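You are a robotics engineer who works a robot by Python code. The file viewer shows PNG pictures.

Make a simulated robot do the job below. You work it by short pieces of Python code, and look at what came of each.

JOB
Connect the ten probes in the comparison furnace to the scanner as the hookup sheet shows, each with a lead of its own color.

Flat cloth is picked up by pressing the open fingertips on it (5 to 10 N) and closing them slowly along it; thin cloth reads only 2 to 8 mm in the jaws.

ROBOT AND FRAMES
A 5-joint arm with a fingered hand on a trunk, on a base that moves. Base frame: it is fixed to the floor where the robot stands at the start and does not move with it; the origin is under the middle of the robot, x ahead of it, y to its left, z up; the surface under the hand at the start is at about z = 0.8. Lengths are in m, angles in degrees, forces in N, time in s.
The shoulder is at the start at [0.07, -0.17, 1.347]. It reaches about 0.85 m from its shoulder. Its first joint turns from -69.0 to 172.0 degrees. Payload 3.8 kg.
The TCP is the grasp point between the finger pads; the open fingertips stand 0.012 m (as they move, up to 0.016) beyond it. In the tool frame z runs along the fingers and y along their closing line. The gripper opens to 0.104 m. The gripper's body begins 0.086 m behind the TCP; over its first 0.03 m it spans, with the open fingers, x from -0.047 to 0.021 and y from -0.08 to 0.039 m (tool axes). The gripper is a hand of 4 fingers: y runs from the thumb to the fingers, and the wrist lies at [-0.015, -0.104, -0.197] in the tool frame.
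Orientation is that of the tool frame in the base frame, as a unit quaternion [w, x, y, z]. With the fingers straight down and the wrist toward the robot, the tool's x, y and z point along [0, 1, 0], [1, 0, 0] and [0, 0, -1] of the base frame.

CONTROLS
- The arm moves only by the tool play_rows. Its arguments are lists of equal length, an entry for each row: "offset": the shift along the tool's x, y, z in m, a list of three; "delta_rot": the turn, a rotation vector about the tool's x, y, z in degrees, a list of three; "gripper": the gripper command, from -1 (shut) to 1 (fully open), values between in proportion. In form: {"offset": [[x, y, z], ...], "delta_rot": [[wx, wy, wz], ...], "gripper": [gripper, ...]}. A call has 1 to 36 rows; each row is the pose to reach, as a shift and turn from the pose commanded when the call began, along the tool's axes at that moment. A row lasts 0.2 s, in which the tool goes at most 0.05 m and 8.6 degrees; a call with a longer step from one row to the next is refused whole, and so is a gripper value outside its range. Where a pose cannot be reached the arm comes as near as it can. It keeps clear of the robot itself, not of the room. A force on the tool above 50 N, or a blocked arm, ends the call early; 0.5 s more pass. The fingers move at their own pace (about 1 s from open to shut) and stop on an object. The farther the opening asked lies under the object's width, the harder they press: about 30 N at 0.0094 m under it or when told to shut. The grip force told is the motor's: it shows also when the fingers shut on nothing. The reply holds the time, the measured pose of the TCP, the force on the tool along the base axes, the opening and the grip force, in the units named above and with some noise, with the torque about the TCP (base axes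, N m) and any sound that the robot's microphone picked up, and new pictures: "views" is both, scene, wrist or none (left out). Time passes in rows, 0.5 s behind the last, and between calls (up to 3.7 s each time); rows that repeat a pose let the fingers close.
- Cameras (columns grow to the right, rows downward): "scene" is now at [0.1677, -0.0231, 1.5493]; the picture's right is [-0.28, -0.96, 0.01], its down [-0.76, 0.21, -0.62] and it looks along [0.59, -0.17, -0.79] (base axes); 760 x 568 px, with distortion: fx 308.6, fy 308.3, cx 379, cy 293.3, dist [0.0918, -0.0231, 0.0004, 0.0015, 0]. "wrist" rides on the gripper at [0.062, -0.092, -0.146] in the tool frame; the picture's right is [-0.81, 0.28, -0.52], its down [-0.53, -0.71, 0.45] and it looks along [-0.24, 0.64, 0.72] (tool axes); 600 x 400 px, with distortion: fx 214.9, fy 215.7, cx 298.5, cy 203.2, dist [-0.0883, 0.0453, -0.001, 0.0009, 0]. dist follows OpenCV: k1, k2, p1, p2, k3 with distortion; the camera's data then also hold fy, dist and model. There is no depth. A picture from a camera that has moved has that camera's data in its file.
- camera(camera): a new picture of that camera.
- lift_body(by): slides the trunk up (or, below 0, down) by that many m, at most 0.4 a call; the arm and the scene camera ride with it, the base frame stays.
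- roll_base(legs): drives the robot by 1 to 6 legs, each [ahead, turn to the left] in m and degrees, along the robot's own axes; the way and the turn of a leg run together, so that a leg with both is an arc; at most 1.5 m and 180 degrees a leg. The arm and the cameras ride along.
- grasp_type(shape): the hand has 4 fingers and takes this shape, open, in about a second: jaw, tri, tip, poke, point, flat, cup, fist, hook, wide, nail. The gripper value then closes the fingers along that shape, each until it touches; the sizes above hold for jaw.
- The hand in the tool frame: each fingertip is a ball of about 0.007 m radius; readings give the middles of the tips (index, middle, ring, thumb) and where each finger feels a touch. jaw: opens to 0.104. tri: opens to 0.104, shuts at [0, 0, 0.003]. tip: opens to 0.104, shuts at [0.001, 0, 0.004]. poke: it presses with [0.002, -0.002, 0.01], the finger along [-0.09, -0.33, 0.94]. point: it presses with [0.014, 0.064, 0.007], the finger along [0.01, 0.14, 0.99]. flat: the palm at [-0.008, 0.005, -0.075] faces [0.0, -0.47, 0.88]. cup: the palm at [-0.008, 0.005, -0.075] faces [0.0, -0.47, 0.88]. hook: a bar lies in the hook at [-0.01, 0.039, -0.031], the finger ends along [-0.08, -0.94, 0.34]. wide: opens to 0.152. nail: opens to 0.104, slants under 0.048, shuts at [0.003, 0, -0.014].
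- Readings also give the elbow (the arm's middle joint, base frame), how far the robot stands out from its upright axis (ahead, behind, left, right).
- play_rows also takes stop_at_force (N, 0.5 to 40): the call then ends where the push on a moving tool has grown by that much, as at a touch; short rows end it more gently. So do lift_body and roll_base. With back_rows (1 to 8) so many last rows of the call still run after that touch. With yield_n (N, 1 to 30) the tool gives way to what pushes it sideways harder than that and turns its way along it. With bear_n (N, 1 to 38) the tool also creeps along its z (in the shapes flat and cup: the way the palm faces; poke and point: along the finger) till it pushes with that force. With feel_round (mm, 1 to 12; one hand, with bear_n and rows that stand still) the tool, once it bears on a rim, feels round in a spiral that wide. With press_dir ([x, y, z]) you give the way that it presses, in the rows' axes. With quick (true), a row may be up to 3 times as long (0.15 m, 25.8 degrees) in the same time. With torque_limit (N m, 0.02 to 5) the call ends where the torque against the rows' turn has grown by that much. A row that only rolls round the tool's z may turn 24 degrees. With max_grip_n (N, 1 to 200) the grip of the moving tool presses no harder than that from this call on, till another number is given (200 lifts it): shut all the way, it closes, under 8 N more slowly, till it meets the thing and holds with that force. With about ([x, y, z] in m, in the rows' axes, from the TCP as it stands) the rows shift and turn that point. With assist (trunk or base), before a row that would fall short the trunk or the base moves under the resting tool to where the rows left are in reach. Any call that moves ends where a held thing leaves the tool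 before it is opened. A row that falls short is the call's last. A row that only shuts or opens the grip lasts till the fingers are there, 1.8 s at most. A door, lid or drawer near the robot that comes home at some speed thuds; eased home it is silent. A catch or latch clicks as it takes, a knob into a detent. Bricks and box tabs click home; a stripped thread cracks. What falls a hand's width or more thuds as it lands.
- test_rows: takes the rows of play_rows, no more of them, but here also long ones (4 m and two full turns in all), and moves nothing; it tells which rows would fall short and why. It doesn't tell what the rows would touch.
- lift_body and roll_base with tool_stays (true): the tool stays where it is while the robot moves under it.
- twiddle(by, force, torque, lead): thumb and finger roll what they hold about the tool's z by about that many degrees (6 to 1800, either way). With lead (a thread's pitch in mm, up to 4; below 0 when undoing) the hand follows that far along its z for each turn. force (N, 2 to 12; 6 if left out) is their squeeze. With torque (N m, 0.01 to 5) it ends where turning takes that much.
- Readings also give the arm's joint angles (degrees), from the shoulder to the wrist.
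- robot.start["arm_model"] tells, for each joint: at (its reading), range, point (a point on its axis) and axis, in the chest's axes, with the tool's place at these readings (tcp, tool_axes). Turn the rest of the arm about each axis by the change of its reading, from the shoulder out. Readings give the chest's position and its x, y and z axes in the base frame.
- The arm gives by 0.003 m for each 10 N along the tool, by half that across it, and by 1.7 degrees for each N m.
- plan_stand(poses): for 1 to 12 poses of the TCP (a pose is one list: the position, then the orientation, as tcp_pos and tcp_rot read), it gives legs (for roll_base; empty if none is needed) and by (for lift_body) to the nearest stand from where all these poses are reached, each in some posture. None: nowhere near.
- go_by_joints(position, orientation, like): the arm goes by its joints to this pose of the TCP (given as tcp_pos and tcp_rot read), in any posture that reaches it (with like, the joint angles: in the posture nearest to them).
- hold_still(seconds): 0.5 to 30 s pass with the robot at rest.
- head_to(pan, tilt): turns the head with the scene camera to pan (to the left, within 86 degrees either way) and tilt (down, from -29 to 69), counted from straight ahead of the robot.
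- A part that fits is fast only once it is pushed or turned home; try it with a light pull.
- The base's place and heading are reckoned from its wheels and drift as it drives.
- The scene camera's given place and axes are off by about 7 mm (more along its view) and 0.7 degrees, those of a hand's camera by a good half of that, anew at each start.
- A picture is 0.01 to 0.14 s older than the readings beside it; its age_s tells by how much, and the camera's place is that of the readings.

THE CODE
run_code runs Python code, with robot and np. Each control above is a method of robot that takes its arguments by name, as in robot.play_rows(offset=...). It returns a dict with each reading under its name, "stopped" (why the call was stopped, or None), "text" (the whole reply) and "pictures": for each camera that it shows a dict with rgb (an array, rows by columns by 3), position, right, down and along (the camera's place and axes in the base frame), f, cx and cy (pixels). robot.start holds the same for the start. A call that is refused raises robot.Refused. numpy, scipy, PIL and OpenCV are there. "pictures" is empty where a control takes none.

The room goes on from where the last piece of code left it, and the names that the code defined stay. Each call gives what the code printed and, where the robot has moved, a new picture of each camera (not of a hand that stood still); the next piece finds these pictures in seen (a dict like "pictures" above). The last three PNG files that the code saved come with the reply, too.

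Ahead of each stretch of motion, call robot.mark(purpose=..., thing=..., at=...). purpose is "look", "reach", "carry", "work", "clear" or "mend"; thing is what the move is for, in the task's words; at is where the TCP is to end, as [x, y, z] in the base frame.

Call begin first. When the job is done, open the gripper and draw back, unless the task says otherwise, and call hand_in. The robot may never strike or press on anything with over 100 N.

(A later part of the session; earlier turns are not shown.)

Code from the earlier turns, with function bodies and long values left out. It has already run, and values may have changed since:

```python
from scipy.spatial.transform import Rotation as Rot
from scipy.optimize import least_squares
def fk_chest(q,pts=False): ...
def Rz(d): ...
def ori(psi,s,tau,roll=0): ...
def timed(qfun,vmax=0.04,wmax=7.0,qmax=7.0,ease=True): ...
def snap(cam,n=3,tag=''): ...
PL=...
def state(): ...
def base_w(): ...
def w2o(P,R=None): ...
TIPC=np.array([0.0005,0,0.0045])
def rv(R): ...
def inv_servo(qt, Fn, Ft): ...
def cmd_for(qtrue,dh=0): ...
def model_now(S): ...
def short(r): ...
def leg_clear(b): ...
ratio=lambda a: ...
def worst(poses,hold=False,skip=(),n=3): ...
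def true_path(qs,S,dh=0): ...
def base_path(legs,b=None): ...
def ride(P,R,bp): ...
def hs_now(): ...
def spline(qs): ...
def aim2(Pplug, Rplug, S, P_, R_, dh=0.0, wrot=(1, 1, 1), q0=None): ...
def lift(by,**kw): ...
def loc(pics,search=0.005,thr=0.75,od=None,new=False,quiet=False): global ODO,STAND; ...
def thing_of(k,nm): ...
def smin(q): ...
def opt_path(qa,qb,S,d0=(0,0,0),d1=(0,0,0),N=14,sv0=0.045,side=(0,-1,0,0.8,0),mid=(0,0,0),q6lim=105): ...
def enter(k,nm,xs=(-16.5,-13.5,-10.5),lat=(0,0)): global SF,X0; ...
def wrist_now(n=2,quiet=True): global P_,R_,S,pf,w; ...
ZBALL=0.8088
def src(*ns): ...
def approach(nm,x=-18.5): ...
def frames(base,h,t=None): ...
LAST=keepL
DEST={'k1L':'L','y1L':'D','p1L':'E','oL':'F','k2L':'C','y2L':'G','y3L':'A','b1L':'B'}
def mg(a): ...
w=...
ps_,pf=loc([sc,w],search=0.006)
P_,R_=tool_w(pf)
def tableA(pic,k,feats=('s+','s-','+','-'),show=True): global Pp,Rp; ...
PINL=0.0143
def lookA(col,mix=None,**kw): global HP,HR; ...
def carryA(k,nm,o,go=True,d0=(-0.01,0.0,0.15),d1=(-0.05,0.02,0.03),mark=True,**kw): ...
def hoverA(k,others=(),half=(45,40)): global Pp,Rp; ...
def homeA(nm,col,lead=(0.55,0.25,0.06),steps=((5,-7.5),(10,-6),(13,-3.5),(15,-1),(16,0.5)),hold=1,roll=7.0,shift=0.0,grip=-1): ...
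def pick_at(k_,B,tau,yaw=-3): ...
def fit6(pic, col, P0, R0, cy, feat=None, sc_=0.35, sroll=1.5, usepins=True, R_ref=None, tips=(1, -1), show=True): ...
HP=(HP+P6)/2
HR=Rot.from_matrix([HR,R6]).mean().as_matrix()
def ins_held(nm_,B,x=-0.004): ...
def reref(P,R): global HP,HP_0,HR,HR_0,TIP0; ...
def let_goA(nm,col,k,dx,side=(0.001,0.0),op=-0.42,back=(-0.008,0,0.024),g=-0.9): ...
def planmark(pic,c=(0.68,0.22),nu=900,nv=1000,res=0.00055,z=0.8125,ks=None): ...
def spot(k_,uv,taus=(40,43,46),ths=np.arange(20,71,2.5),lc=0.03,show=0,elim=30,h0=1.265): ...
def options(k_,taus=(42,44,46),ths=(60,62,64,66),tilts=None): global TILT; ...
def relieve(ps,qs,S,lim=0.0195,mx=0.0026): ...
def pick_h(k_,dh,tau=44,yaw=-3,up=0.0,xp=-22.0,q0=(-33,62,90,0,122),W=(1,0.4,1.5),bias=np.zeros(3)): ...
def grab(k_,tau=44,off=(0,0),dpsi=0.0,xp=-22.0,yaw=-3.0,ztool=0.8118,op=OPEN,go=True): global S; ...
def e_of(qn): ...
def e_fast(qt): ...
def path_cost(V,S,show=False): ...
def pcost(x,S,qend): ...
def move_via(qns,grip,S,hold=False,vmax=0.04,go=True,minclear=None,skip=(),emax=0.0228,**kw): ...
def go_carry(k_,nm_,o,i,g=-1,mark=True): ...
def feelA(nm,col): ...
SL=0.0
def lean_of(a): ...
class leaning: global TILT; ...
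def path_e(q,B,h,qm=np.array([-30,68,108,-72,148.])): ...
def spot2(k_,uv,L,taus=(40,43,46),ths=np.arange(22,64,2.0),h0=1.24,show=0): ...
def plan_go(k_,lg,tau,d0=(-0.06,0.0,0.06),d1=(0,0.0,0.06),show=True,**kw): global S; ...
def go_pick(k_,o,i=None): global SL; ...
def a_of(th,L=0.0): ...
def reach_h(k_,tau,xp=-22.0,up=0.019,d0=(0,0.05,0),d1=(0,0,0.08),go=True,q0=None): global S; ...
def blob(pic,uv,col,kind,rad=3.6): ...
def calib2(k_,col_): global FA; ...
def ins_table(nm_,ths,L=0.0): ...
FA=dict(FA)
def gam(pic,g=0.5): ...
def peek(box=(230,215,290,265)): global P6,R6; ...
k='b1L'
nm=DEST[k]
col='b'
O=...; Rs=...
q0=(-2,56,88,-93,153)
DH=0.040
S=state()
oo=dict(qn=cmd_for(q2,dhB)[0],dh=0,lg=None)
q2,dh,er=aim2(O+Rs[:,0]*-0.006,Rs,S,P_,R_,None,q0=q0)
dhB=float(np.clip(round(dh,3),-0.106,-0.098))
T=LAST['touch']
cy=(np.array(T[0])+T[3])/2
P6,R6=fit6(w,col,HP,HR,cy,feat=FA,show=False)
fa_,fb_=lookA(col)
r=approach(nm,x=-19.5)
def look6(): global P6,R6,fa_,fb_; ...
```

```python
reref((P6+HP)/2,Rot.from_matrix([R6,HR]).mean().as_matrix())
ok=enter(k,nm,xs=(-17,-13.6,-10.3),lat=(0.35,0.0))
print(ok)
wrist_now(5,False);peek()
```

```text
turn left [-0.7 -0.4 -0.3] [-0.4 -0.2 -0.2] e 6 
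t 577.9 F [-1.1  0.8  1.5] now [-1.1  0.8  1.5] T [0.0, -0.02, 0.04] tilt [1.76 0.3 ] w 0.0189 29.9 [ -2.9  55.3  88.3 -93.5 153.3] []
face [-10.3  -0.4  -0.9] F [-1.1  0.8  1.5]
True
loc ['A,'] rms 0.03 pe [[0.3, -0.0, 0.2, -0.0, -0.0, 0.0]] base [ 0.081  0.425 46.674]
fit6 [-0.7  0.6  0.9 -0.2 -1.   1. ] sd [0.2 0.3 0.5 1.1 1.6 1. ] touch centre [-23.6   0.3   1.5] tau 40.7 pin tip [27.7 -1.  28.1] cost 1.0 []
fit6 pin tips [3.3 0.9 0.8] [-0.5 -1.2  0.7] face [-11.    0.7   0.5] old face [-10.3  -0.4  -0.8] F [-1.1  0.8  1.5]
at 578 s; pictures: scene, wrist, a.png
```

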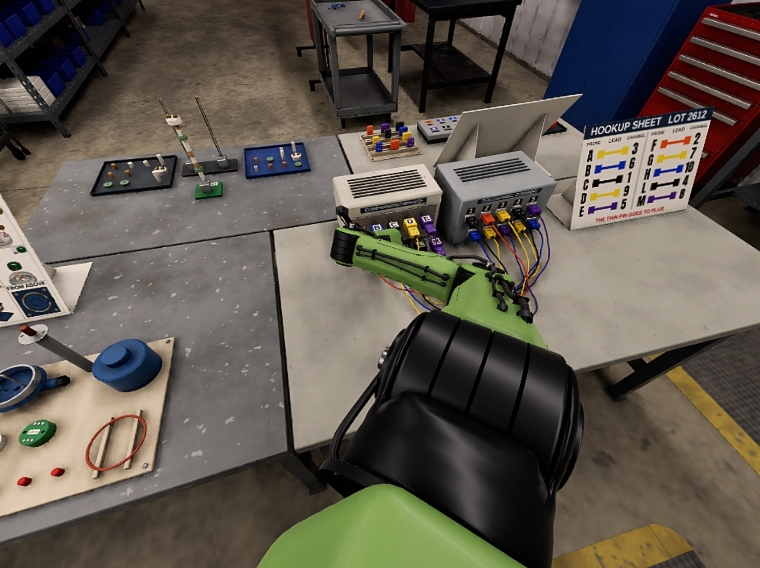

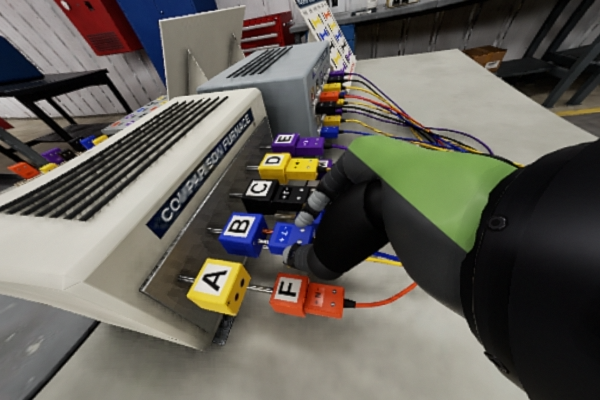

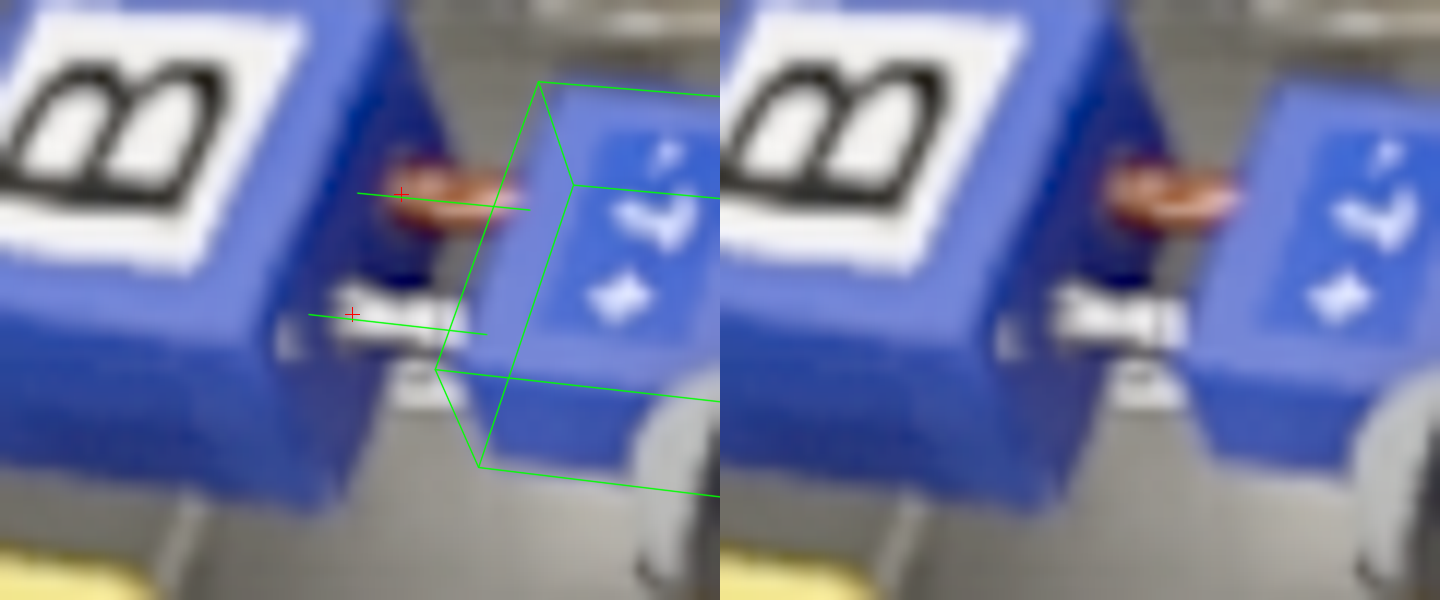

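```python
X0=-10.5
ok=homeA(nm,col,lead=(0.72,0.40,0.08),steps=((0,-8),(1.5,-5.5),(6,-4.3),(12,-2.8),(16,-1)),hold=0,roll=5.5,grip=-1)
print(ok)
```

```text
t 579.3 F [-14.2  -2.3   4.2] now [-14.2  -2.3   4.2] T [-0.01, 0.02, -0.04] tilt [1.62 0.17] w 0.0198 30.4 [  4.6  52.9  81.3 -93.7 151.8] ['heard: snap']
gap to command 11.4
tips [[0.3, 18.7, 3.3], [-3.5, -13.5, 2.0]] in socket frame [[-21.6, -15.2, 1.3], [-20.7, 17.2, 1.2]] hand [ 2.8  3.6 -8.1] [[0.0006, 0.0148, 0.0027], None, None, [-0.0026, -0.0106, 0.0012]]
force [-14.2  -2.3   4.2] moment at the pins [0.011 0.061 0.068]
seat: face at 0.7 side [ 0.2 -0.1] deg [-1.8  0.2 -0.5] cost 0.8 ['s+', 's-', '+', '-']
True
at 579 s; pictures: scene, wrist, a.png
```

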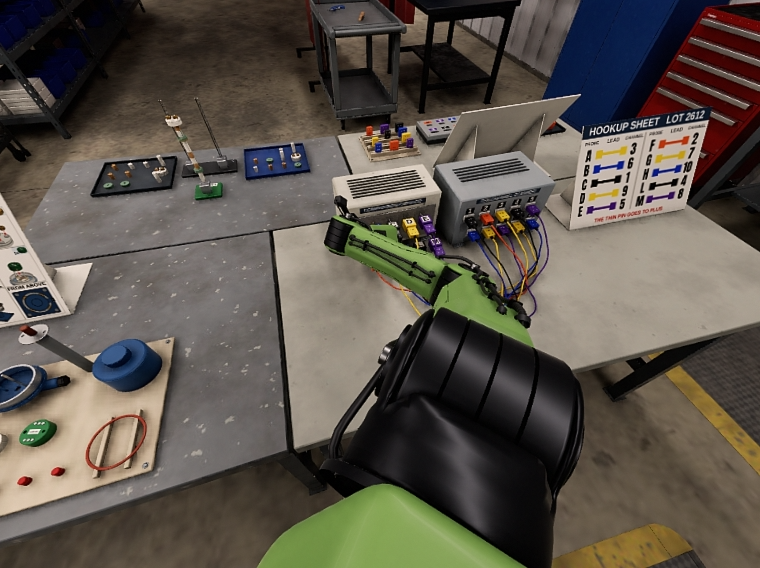

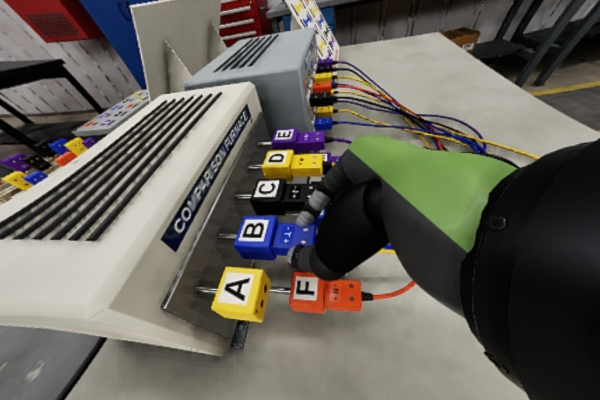

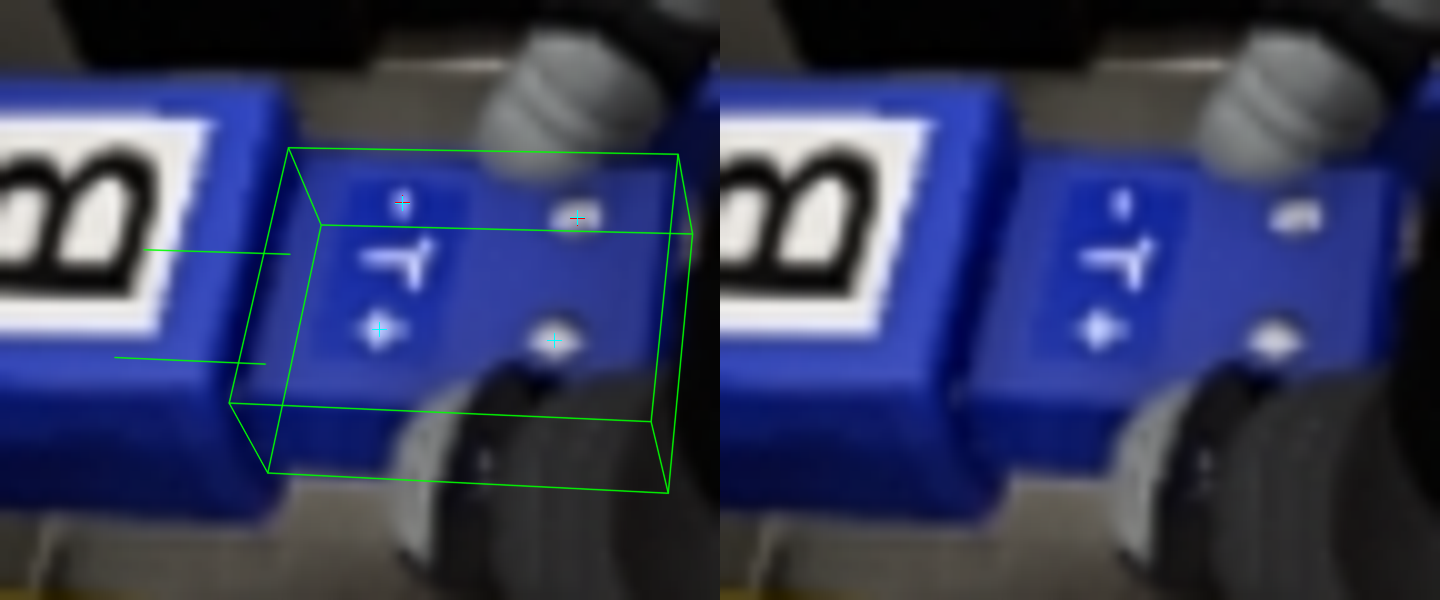

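```python
r=let_goA(nm,col,k,0.0113,side=(0.001,0.0006),g=-1,back=(-0.014,0.002,0.024))
wrist_now(3,False)
sc=snap('scene',4);ps_,=loc([sc],quiet=False)
planmark(ps_,c=(0.62,0.26),nu=900,nv=900,res=0.0005).save('a.png')
```

```text
t 581.1 F [ 0.   0.  -0.9] now [ 0.   0.  -0.9] T [-0.01, -0.01, 0.01] tilt [1.77 0.3 ] w 0.0294 0.0 [ -1.1  56.3  90.9 -98.8 153.7] []
None
loc ['A,'] rms 0.03 pe [[0.3, -0.4, 0.2, -0.0, -0.0, -0.0]] base [ 0.081  0.424 46.669]
loc ['******'] rms 0.07 pe [[-0.1, -0.3, 0.1, -0.0, 0.0, -0.0]] base [ 0.081  0.423 46.72 ]
at 581 s; pictures: scene, wrist, a.png
```

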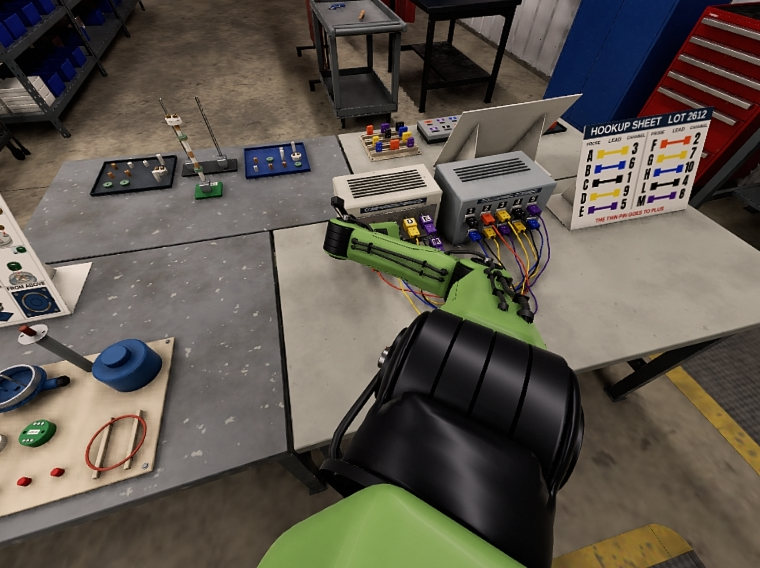

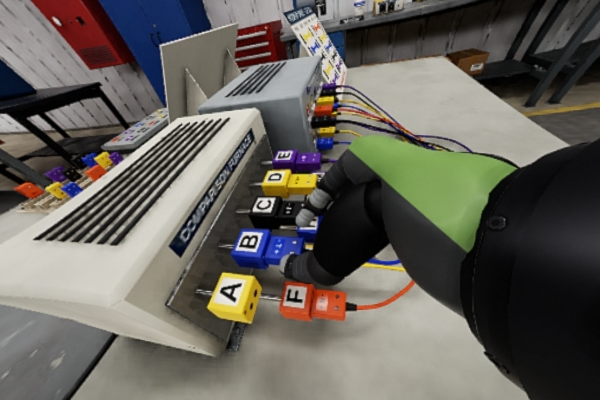

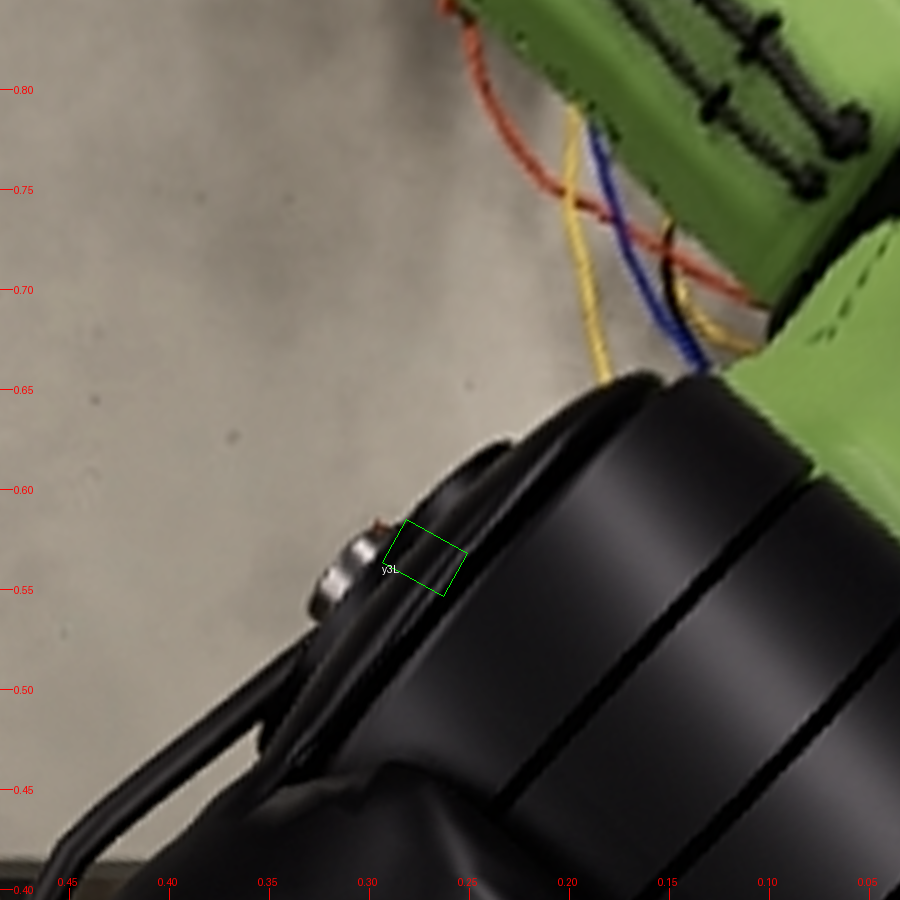

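```python
k='y3L';nm=DEST[k];col='y';b=base_w();print(b,SL,hs_now(),PL[k])
for tau_ in (40,43,46):
    for yaw in (-3,0):
        s_=''
        for th in np.arange(13,22,1.0):
            B=(b[0],b[1]+0.004,th)
            with leaning(a_of(th,0)):
                for a in pick_at(k,B,tau_,yaw):
                    if a['q'][4]>0: s_+='\n   pick %d a %.2f h %.3f e %.0f pe %.0f m %.0f r %.2f sv %.3f %s'%(th,a_of(th,0),a['h'],a['ep']*1e3,path_e(a['q'],B,a['h'])*1e3,mg(a),ratio(a),smin(a['qn']),a['q'].round())
        print('tau',tau_,'yaw',yaw,s_)
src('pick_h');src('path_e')
```

```text
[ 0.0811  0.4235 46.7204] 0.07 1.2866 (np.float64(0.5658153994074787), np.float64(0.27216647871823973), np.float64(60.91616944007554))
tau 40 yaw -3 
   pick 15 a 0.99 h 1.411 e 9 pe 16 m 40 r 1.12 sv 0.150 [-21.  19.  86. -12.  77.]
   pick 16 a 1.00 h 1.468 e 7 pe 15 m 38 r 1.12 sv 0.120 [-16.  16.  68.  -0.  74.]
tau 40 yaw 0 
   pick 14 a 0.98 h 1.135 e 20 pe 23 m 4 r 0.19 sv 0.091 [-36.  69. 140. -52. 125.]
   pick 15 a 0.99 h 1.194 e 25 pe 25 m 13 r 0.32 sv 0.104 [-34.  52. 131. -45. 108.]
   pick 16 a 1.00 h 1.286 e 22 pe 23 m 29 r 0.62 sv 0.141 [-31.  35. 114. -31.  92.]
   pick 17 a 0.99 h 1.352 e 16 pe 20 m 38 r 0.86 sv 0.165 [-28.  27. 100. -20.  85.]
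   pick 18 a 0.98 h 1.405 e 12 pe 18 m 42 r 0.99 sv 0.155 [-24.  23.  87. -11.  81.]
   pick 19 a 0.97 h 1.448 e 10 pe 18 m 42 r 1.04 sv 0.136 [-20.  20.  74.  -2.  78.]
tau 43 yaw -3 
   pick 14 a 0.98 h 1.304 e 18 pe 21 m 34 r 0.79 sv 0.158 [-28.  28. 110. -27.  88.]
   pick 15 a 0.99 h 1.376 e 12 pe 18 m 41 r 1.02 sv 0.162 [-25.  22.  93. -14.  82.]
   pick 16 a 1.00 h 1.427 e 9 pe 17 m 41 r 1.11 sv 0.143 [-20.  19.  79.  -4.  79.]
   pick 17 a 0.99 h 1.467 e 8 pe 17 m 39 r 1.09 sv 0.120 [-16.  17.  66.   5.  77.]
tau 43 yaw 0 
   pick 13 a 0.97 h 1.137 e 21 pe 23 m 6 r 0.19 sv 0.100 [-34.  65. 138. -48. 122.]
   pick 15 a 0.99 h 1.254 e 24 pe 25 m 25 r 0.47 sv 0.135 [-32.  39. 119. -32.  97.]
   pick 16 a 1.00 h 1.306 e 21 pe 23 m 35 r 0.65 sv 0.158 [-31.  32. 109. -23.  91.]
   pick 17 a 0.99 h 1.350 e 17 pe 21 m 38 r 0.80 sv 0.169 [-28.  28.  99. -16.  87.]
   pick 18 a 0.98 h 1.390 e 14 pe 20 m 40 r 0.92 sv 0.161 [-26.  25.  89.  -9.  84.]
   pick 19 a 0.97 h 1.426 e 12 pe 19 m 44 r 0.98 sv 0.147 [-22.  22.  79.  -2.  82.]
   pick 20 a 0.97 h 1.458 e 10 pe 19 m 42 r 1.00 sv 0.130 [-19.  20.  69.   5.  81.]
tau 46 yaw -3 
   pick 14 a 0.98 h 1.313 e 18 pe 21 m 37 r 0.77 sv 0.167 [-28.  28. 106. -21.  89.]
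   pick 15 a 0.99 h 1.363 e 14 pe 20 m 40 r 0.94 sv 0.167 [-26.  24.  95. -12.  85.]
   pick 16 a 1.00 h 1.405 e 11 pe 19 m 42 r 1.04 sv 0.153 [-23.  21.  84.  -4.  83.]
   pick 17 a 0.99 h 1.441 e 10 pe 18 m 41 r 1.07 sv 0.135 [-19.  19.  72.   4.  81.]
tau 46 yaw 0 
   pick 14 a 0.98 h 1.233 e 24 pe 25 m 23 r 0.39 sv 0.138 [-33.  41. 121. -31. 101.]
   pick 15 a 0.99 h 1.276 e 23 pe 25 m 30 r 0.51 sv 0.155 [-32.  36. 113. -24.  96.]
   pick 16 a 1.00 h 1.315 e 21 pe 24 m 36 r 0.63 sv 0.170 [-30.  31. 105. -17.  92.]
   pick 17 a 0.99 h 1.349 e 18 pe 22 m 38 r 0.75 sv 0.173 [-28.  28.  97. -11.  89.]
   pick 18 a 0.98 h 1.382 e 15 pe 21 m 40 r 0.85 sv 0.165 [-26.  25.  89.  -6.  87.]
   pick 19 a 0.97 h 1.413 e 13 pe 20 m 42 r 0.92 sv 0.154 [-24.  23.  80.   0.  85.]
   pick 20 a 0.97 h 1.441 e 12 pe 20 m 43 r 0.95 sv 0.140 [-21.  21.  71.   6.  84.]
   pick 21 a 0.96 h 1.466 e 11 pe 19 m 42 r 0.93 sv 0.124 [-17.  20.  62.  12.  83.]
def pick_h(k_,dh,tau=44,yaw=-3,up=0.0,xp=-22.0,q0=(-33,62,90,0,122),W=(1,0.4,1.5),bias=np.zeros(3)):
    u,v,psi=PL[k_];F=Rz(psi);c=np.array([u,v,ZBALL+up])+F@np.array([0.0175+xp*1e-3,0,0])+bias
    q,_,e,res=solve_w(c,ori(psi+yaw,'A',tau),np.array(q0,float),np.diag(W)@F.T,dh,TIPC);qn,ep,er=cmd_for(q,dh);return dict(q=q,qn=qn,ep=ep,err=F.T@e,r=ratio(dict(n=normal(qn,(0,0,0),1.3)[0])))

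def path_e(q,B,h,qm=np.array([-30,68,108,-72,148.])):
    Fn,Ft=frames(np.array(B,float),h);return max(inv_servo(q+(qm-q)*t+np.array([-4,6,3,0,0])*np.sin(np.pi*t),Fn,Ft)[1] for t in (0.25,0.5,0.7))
at 581 s; pictures: none, as the robot has not moved
```

```python
tau=43
def plan_go2(k_,th,h,tau,yaw,d0,d1,up=0.02):
    global S
    S=state();lg=[[0.0,float(th-base_w()[2])]];bp=base_path(lg);B=bp[-1]
    with leaning(a_of(B[2],0)):
        Fn,Ft=frames(np.array(B,float),h);u,v,psi=PL[k_];R=ori(psi+yaw,'A',tau);ct=np.array([u,v,ZBALL+up])+Rz(psi)[:,0]*(0.0175-0.022)
        def f(q):
            p1,R1=fk_chest(q);P,R_1=Ft[0]+Ft[1]@p1,Ft[1]@R1;return np.r_[P+R_1@TIPC-ct,0.03*np.diag([1,0.4,1.5])@Rz(psi).T@rv(R_1@R.T)]
        s=least_squares(f,np.array([-24,24,90,-10,84.]));q=s.x;qn,ep,er,dq=inv_servo(q,Fn,Ft)
    o=dict(q=q,qn=qn,h=h,ep=ep,lg=lg,dh=h-hs_now(),pick=dict(q=q));print('stand',B.round(3),'hover q',q.round(),'res',(s.fun[:3]*1e3).round(1),np.degrees(s.fun[3:]/0.03/np.array([1,0.4,1.5])).round(1),'e %.0f'%(ep*1e3),'dh %.3f'%o['dh'])
    o['V']=opt_path(S['q'],qn,S,d0=d0,d1=d1,sv0=0.06);qs=timed(spline([S['q']]+list(o['V'])),0.04,7.5,8.0);tp,es=true_path(qs,S)
    for i,(P,R) in enumerate(tp):
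        P=P+[0,0,o['dh']];rd=ride(P,R,bp);print(i,qs[i].round(),P.round(3),'e %.0f'%(es[i]*1e3),'swing',worst(rd,n=1),'after',rd[-1][0].round(3))
    print('legs %.3f'%min(leg_clear(x) for x in bp));return o
o=plan_go2(k,16.0,1.39,tau,-2.3,(-0.08,0.02,0.0),(0,0,0.06))
print(worst([(P_+[0,0,o['dh']*t],R_) for t in np.linspace(0,1,11)]))
```

```text
stand [ 0.081  0.423 16.   ] hover q [-26.  24.  95. -14.  84.] res [ 0.  0. -0.] [ 0.4 -0.3  0.2] e 14 dh 0.103
0 [  1.  56.  84. -93. 149.] [0.844 0.238 1.038] e 2 swing [('furnace', 88, 3, 0)] after [ 0.642 -0.126  1.038]
1 [ -3.  57.  89. -93. 145.] [0.829 0.246 1.037] e 2 swing [('furnace', 102, 0, 0)] after [ 0.633 -0.111  1.037]
2 [ -7.  57.  93. -93. 141.] [0.813 0.255 1.033] e 4 swing [('plugB', 112, 3, 1)] after [ 0.625 -0.095  1.033]
3 [-10.  57.  98. -93. 137.] [0.795 0.269 1.026] e 6 swing [('plugB', 113, 0, 0)] after [ 0.616 -0.074  1.026]
4 [-13.  57. 102. -91. 133.] [0.778 0.285 1.018] e 8 swing [('plugB', 112, 0, 0)] after [ 0.61  -0.052  1.018]
5 [-16.  56. 105. -89. 130.] [0.76  0.304 1.007] e 11 swing [('plugB', 113, 0, 1)] after [ 0.603 -0.026  1.007]
6 [-18.  55. 109. -86. 126.] [0.741 0.325 0.995] e 13 swing [('plugB', 118, 0, 2)] after [0.598 0.002 0.995]
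7 [-20.  52. 111. -82. 122.] [0.721 0.348 0.982] e 16 swing [('plugB', 128, 0, 3)] after [0.593 0.032 0.982]
8 [-21.  50. 113. -77. 118.] [0.701 0.374 0.968] e 18 swing [('plugF', 139, 0, 3)] after [0.589 0.064 0.968]
9 [-23.  46. 114. -71. 113.] [0.681 0.401 0.953] e 20 swing [('table', 140, 0, 0)] after [0.585 0.098 0.953]
10 [-24.  42. 114. -64. 109.] [0.66  0.43  0.936] e 21 swing [('table', 123, 0, 0)] after [0.582 0.134 0.936]
11 [-24.  38. 113. -57. 104.] [0.639 0.459 0.919] e 21 swing [('table', 104, 0, 0)] after [0.579 0.169 0.919]
12 [-25.  33. 111. -49.  99.] [0.621 0.482 0.901] e 21 swing [('table', 86, 0, 0)] after [0.575 0.198 0.901]
13 [-25.  29. 108. -41.  95.] [0.606 0.502 0.883] e 20 swing [('table', 69, 0, 0)] after [0.572 0.223 0.883]
14 [-25.  26. 104. -33.  90.] [0.593 0.517 0.866] e 18 swing [('table', 52, 0, 0)] after [0.569 0.242 0.866]
15 [-24.  23.  99. -25.  86.] [0.583 0.527 0.849] e 17 swing [('table', 36, 0, 0)] after [0.566 0.256 0.849]
16 [-24.  22.  96. -20.  83.] [0.579 0.531 0.838] e 15 swing [('table', 26, 0, 0)] after [0.564 0.262 0.838]
17 [-24.  22.  95. -17.  82.] [0.577 0.532 0.834] e 15 swing [('table', 22, 0, 0)] after [0.563 0.263 0.834]
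legs 0.072
[('plugB', 13, 0, 0), ('plugC', 20, 0, 0), ('probeA', 28, 3, 0)]
at 581 s; pictures: scene, wrist
```

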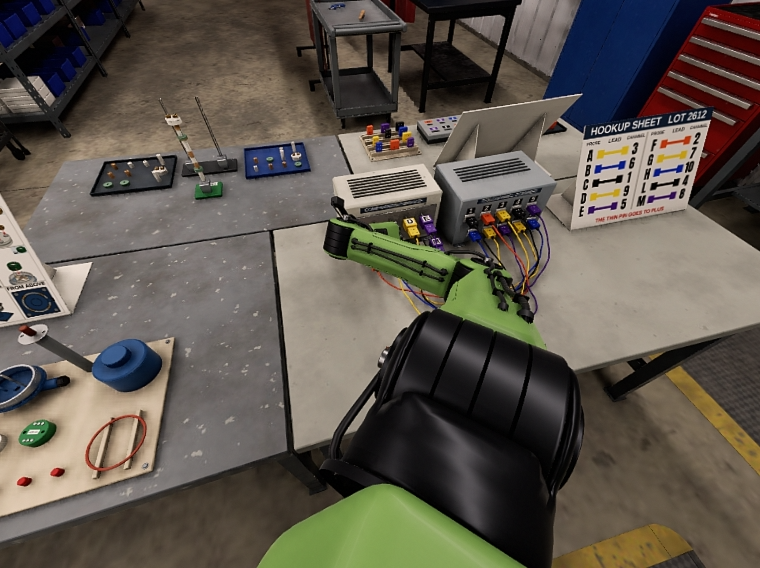

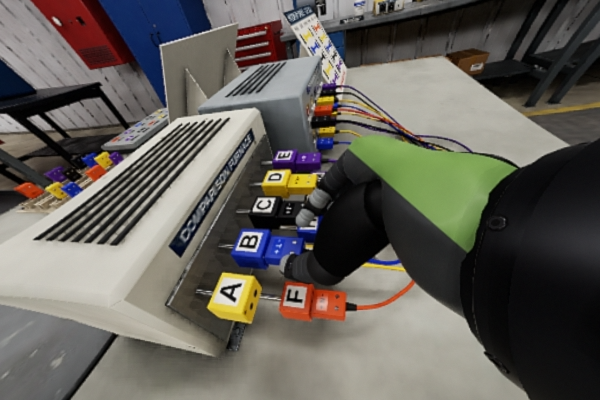

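```python
u,v,psi=PL[k];robot.mark(purpose='reach',thing=thing_of(k,DEST[k]),at=w2o(np.array([u,v,0.811])).tolist())
r=lift(round(o['dh'],3));short(r);print(hs_now())
wrist_now(2,True)
import io,contextlib
buf=io.StringIO()
with contextlib.redirect_stdout(buf): o=plan_go2(k,16.0,hs_now(),tau,-2.3,(-0.08,0.02,0.0),(0,0,0.06))
qs=timed(spline([S['q']]+list(o['V'])),0.04,7.5,8.0);tp,es=true_path(qs,S)
i=max(j for j,(P,R) in enumerate(tp) if P[2]>0.878);print(buf.getvalue().splitlines()[0]);print(i,tp[i][0].round(3),qs[i].round(),len(qs),(es*1e3).round())
if not r['stopped'] and es.max()<0.0235:
    ok=go_pick(k,o,i);print(ok,base_w(),SL)
```

```text
t 582.8 F [-0.1 -0.3  0.1] now [-0.1 -0.3  0.1] T [0.02, 0.03, 0.02] tilt [1.8  0.32] w 0.0315 0.0 [ -1.3  56.3  91.  -99.6 153.8] []
1.3896
stand [ 0.081  0.423 16.   ] hover q [-26.  24.  95. -14.  84.] res [ 0.  0. -0.] [ 0.4 -0.3  0.2] e 14 dh 0.000
13 [0.607 0.502 0.884] [-25.  29. 108. -41.  95.] 18 [10.  9.  9.  9. 10. 12. 14. 17. 19. 21. 22. 23. 23. 22. 20. 18. 16. 16.]
path rows 15 offset [10, 9, 9, 9, 10, 12, 14, 17, 19, 21, 22, 23, 22, 22, 22] min ratio 0.37 min sv 0.136  clear [('table', 70, 0, 14), ('furnace', 85, 3, 0), ('plugB', 109, 0, 4)] 
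t 586.3 F [ 0.6 -0.2  0.1] now [ 0.6 -0.2  0.1] T [0.0, 0.02, 0.01] tilt [1.77 0.3 ] w 0.035 0.1 [-23.3  28.  110.7 -45.4  92.2] []
drove [[0.0, -30.729]] None tilt [0.05 1.41] F [-0.2  0.5  0.2]
loc ['A,*****', 'A,***'] rms 0.08 pe [[-0.2, 0.2, 0.4, -0.0, -0.0, 0.0], [0.2, -0.2, -0.4, 0.0, 0.0, -0.0]] base [ 0.081  0.422 15.293]
tool [0.5658 0.2284 0.8808] model-seen [-2.9 -2.6 -0.3] hs 1.390 base off wheels [-0.001 -0.    -0.827]
frame offsets [[0.4, -2.2, 0.1], [2.3, 2.5, -0.1]]
True [ 0.0808  0.4216 15.2934] 0.07
at 589 s; pictures: scene, wrist, b.png
```

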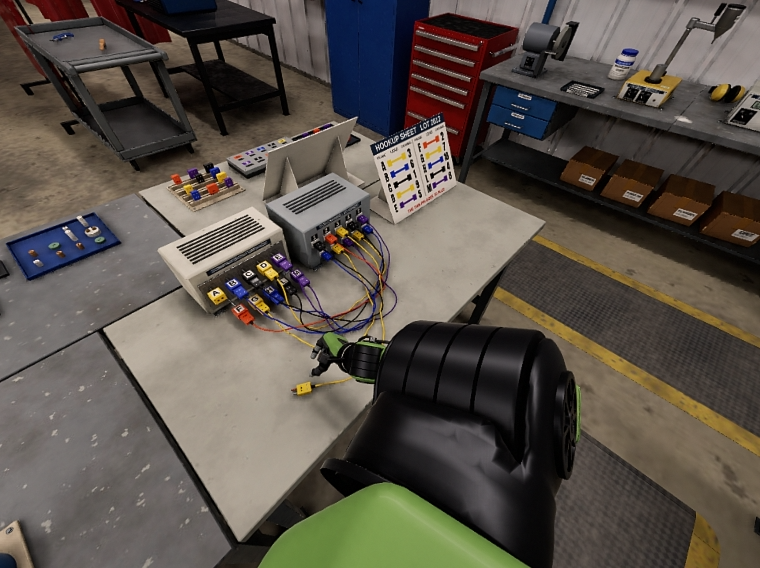

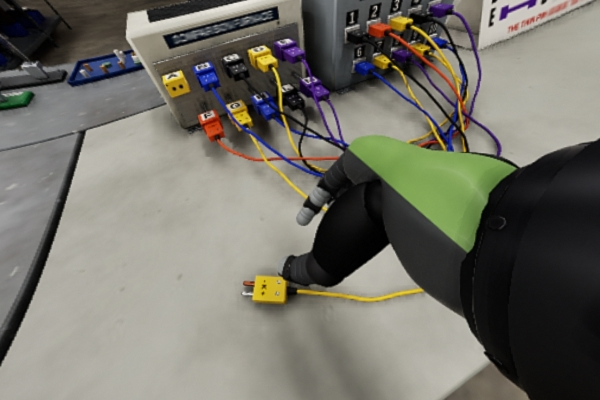

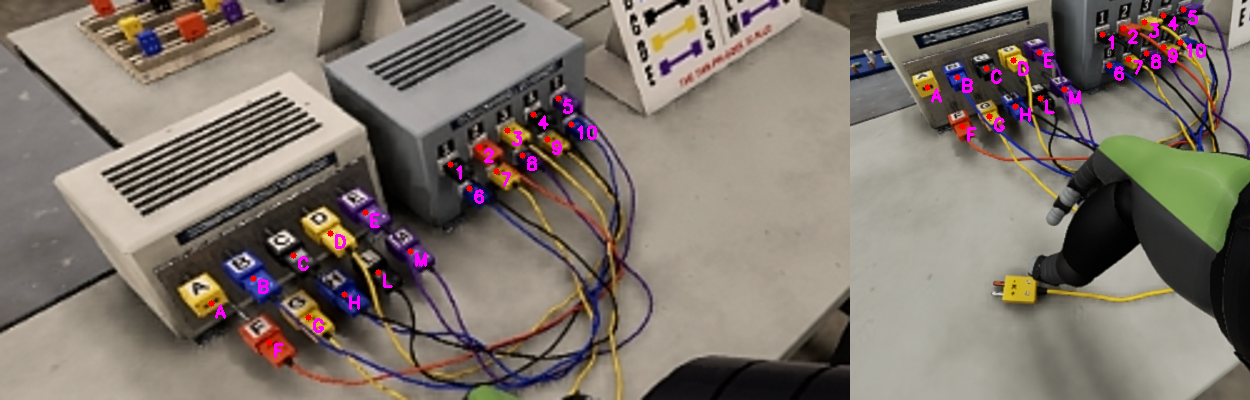

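```python
old=PL[k]
tableA(pf,k)
u,v,psi=PL[k];d=Rz(psi)@np.array([0.0012,0.0009,0]);PL[k]=(u+d[0],v+d[1],psi)
print(old,PL[k])
r=reach_h(k,tau,-22.0,d0=(-0.0,0.04,-0.03),d1=(0,0,0.05),go=False,q0=o['pick']['q'])
```

```text
y3L [ 0.565   0.2708 59.897 ] moved [-0.8 -1.3 -1. ] res {'s+': [0.2, -0.0], 's-': [0.1, 0.0], '+': [-0.3, -0.0], '-': [-0.1, -0.0]}
tip centre in plug frame [-50.7 -22.3  71.3] hand turn [  7.7   7.4 -11.2] [0.8825 0.8831 0.8821 1.393 ]
(np.float64(0.5658153994074787), np.float64(0.27216647871823973), np.float64(60.91616944007554)) (np.float64(0.5647910228141371), np.float64(0.272316879834579), np.float64(59.89699552852319))
pick [-24.  21.  90. -11.  83.] [ 0.9 -1.1  0.4] e 12 r 1.14 hover [ 1.2 -1.   0.6] e 13
[-25.  27. 107. -38.  93.] [0.563 0.241 0.869] z [ 0.33  0.54 -0.77] cam [0.48 0.25 1.04] e 14 r 0.87
[-25.  24. 104. -31.  90.] [0.563 0.259 0.861] z [ 0.35  0.58 -0.74] cam [0.47 0.26 1.02] e 15 r 0.97
[-25.  23. 101. -23.  86.] [0.563 0.267 0.854] z [ 0.36  0.6  -0.72] cam [0.46 0.26 1.01] e 15 r 1.01
[-25.  22.  97. -19.  83.] [0.561 0.267 0.837] z [ 0.36  0.6  -0.72] cam [0.45 0.26 0.99] e 14 r 1.06
[-24.  21.  95. -17.  82.] [0.56  0.266 0.828] z [ 0.36  0.59 -0.72] cam [0.45 0.26 0.98] e 13 r 1.09
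[('table', 19, 0, 4), ('plugF', 206, 1, 2), ('plugG', 206, 1, 2)]
path rows 5 offset [14, 15, 15, 14, 13] min ratio 0.87 min sv 0.161  clear [('table', 19, 0, 4), ('plugF', 206, 1, 2), ('plugG', 206, 1, 2)] 
NOT RUN
at 589 s; pictures: scene, wrist, a.png
```

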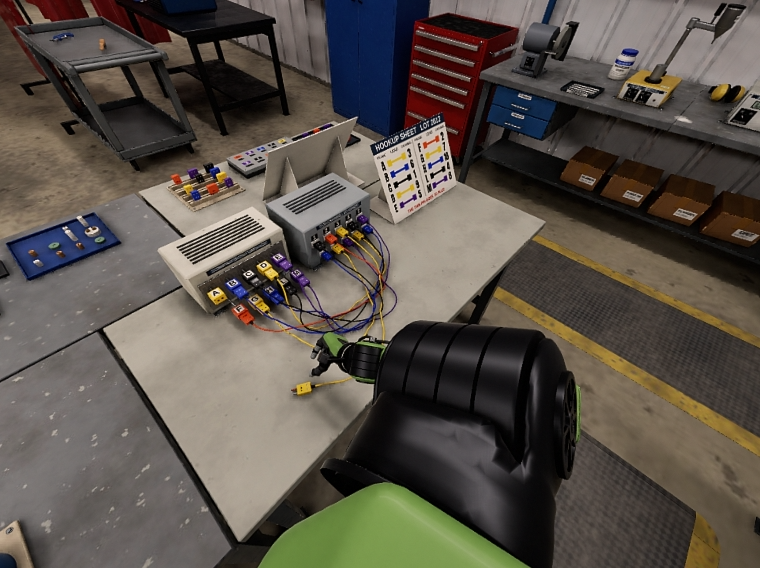

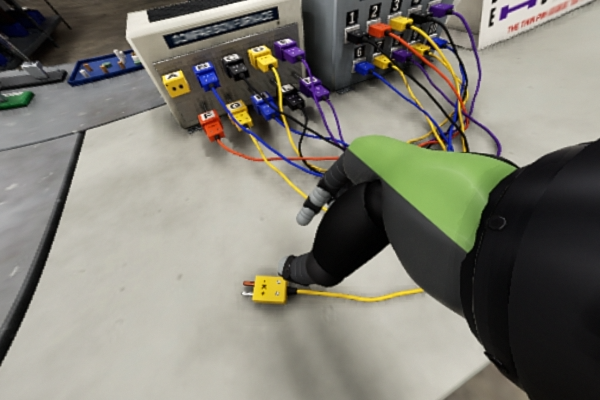

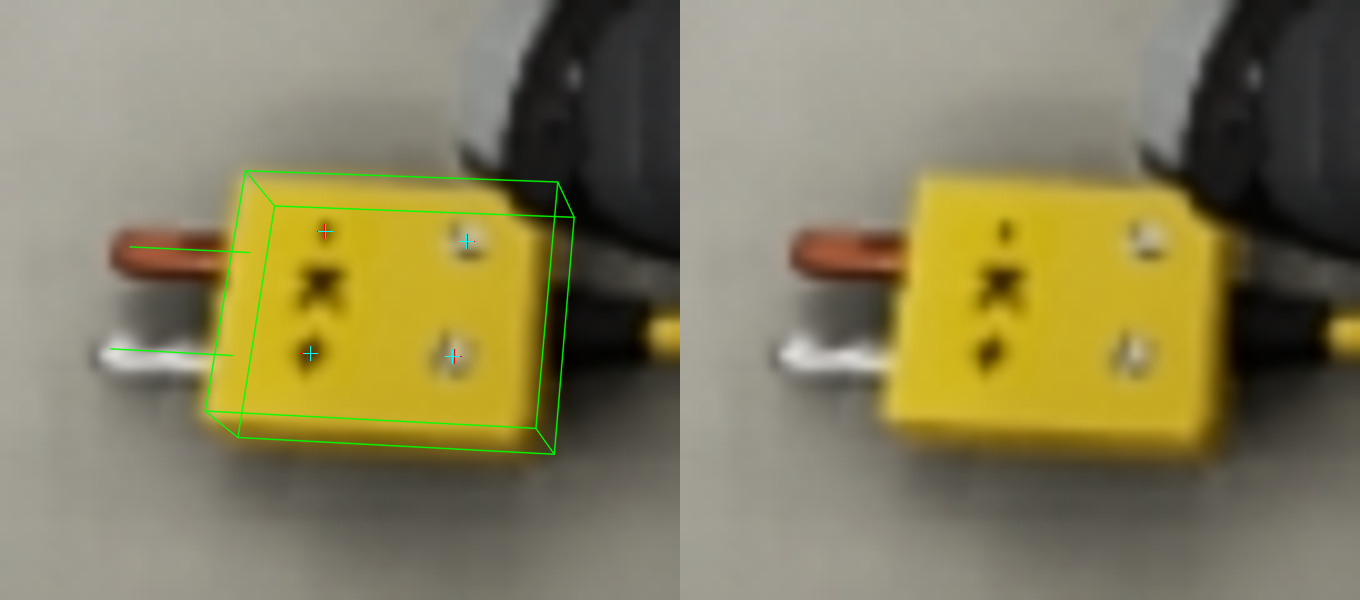

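```python
PL[k]=(PL[k][0],PL[k][1],60.3)
r=reach_h(k,tau,-22.0,d0=(-0.0,0.04,-0.03),d1=(0,0,0.05),go=True,q0=o['pick']['q'])
hoverA(k)
```

```text
pick [-24.  21.  90. -11.  82.] [ 0.6 -0.8  0.3] e 12 r 1.14 hover [ 0.9 -0.9  0.4] e 13
path rows 5 offset [14, 15, 15, 14, 13] min ratio 0.87 min sv 0.161  clear [('table', 19, 0, 4), ('plugF', 206, 1, 2), ('plugG', 206, 1, 2)] 
t 589.9 F [0.2 1.  0. ] now [0.2 1.  0. ] T [0.01, -0.03, 0.02] tilt [0.01 1.44] w 0.035 0.0 [-26.   22.8  95.4 -14.5  83.9] []
loc ['A,***'] rms 0.10 pe [[0.3, 0.1, -0.5, -0.0, 0.0, 0.0]] base [ 0.081  0.421 15.331]
model-seen [-0.1 -4.7 -2.1] [0.8341 0.833  0.8321 1.3927]
tips in plug frame [[-23.3, -20.7, 22.7], [-22.1, 28.4, 24.2]]
at 590 s; pictures: scene, wrist, a.png
```

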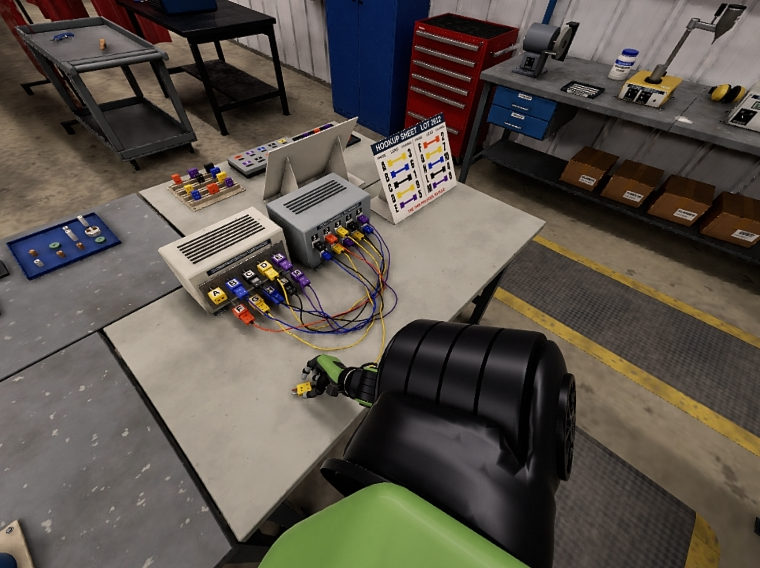

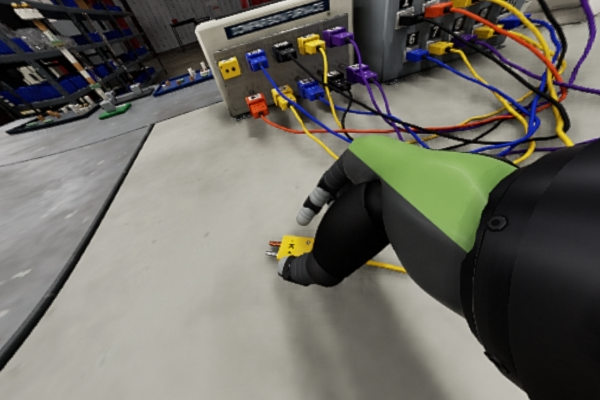

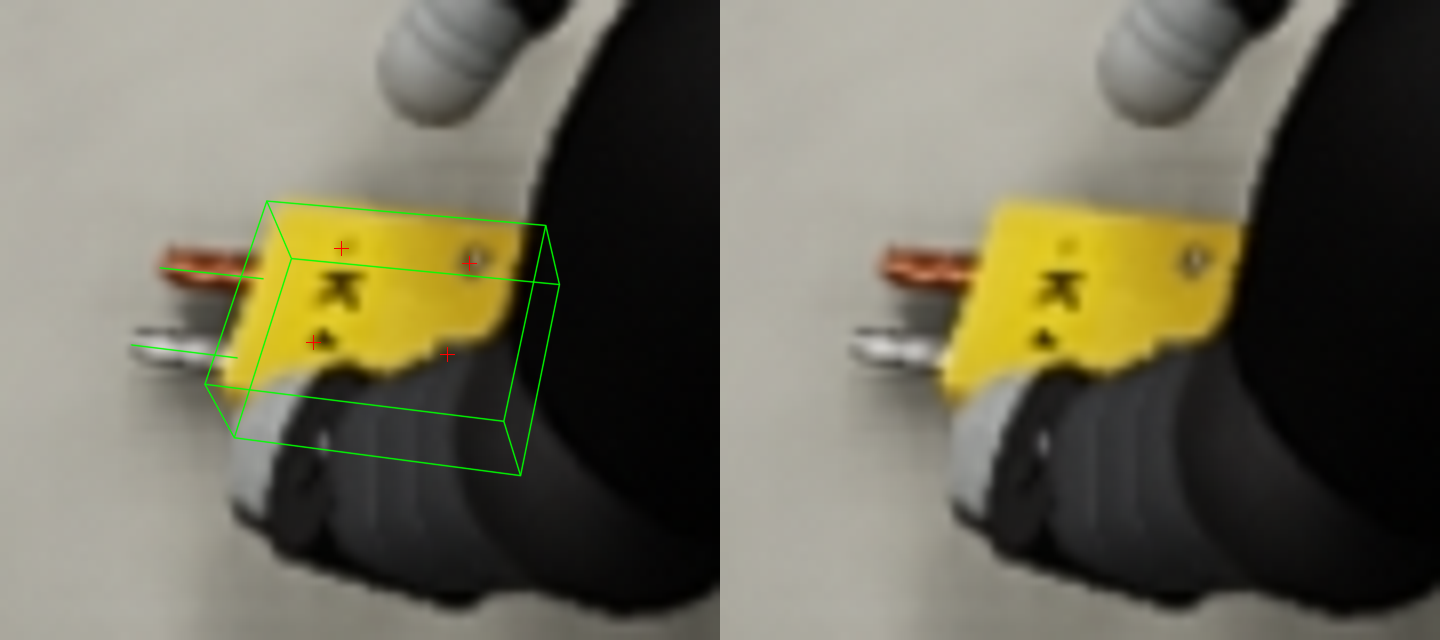

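```python
r=grab(k,tau,off=(-0.3,-0.3),dpsi=0.0,xp=-22.0,yaw=-3,ztool=0.8109)
if r is not None:
    tableA(pf,k)
```

```text
shift [-0.6 -3.9  0. ] dz -21.6 turn [-0.9  1.  -0.7]
turn left [ 0.6 -0.8  0.3] e 11
t 591.3 F [-0.1  0.2  1.2] now [ 1.5 -0.4  2.2] T [-0.04, -0.02, -0.04] tilt [0.01 1.42] w 0.0236 5.7 [-23.6  21.2  89.5 -10.8  82. ] []
[[-0.0037, 0.0184, 0.0087], None, None, [-0.0007, -0.014, 0.0058]]
y3L [ 0.5629  0.2709 60.1755] moved [-1.8 -1.4 -0.1] res {'-': [-0.0, -0.0]}
tip centre in plug frame [-19.5  -2.2   1.5] hand turn [ 0.6  1.2 -2.6] [0.8122 0.8116 0.8115 1.3927]
at 591 s; pictures: scene, wrist, a.png
```

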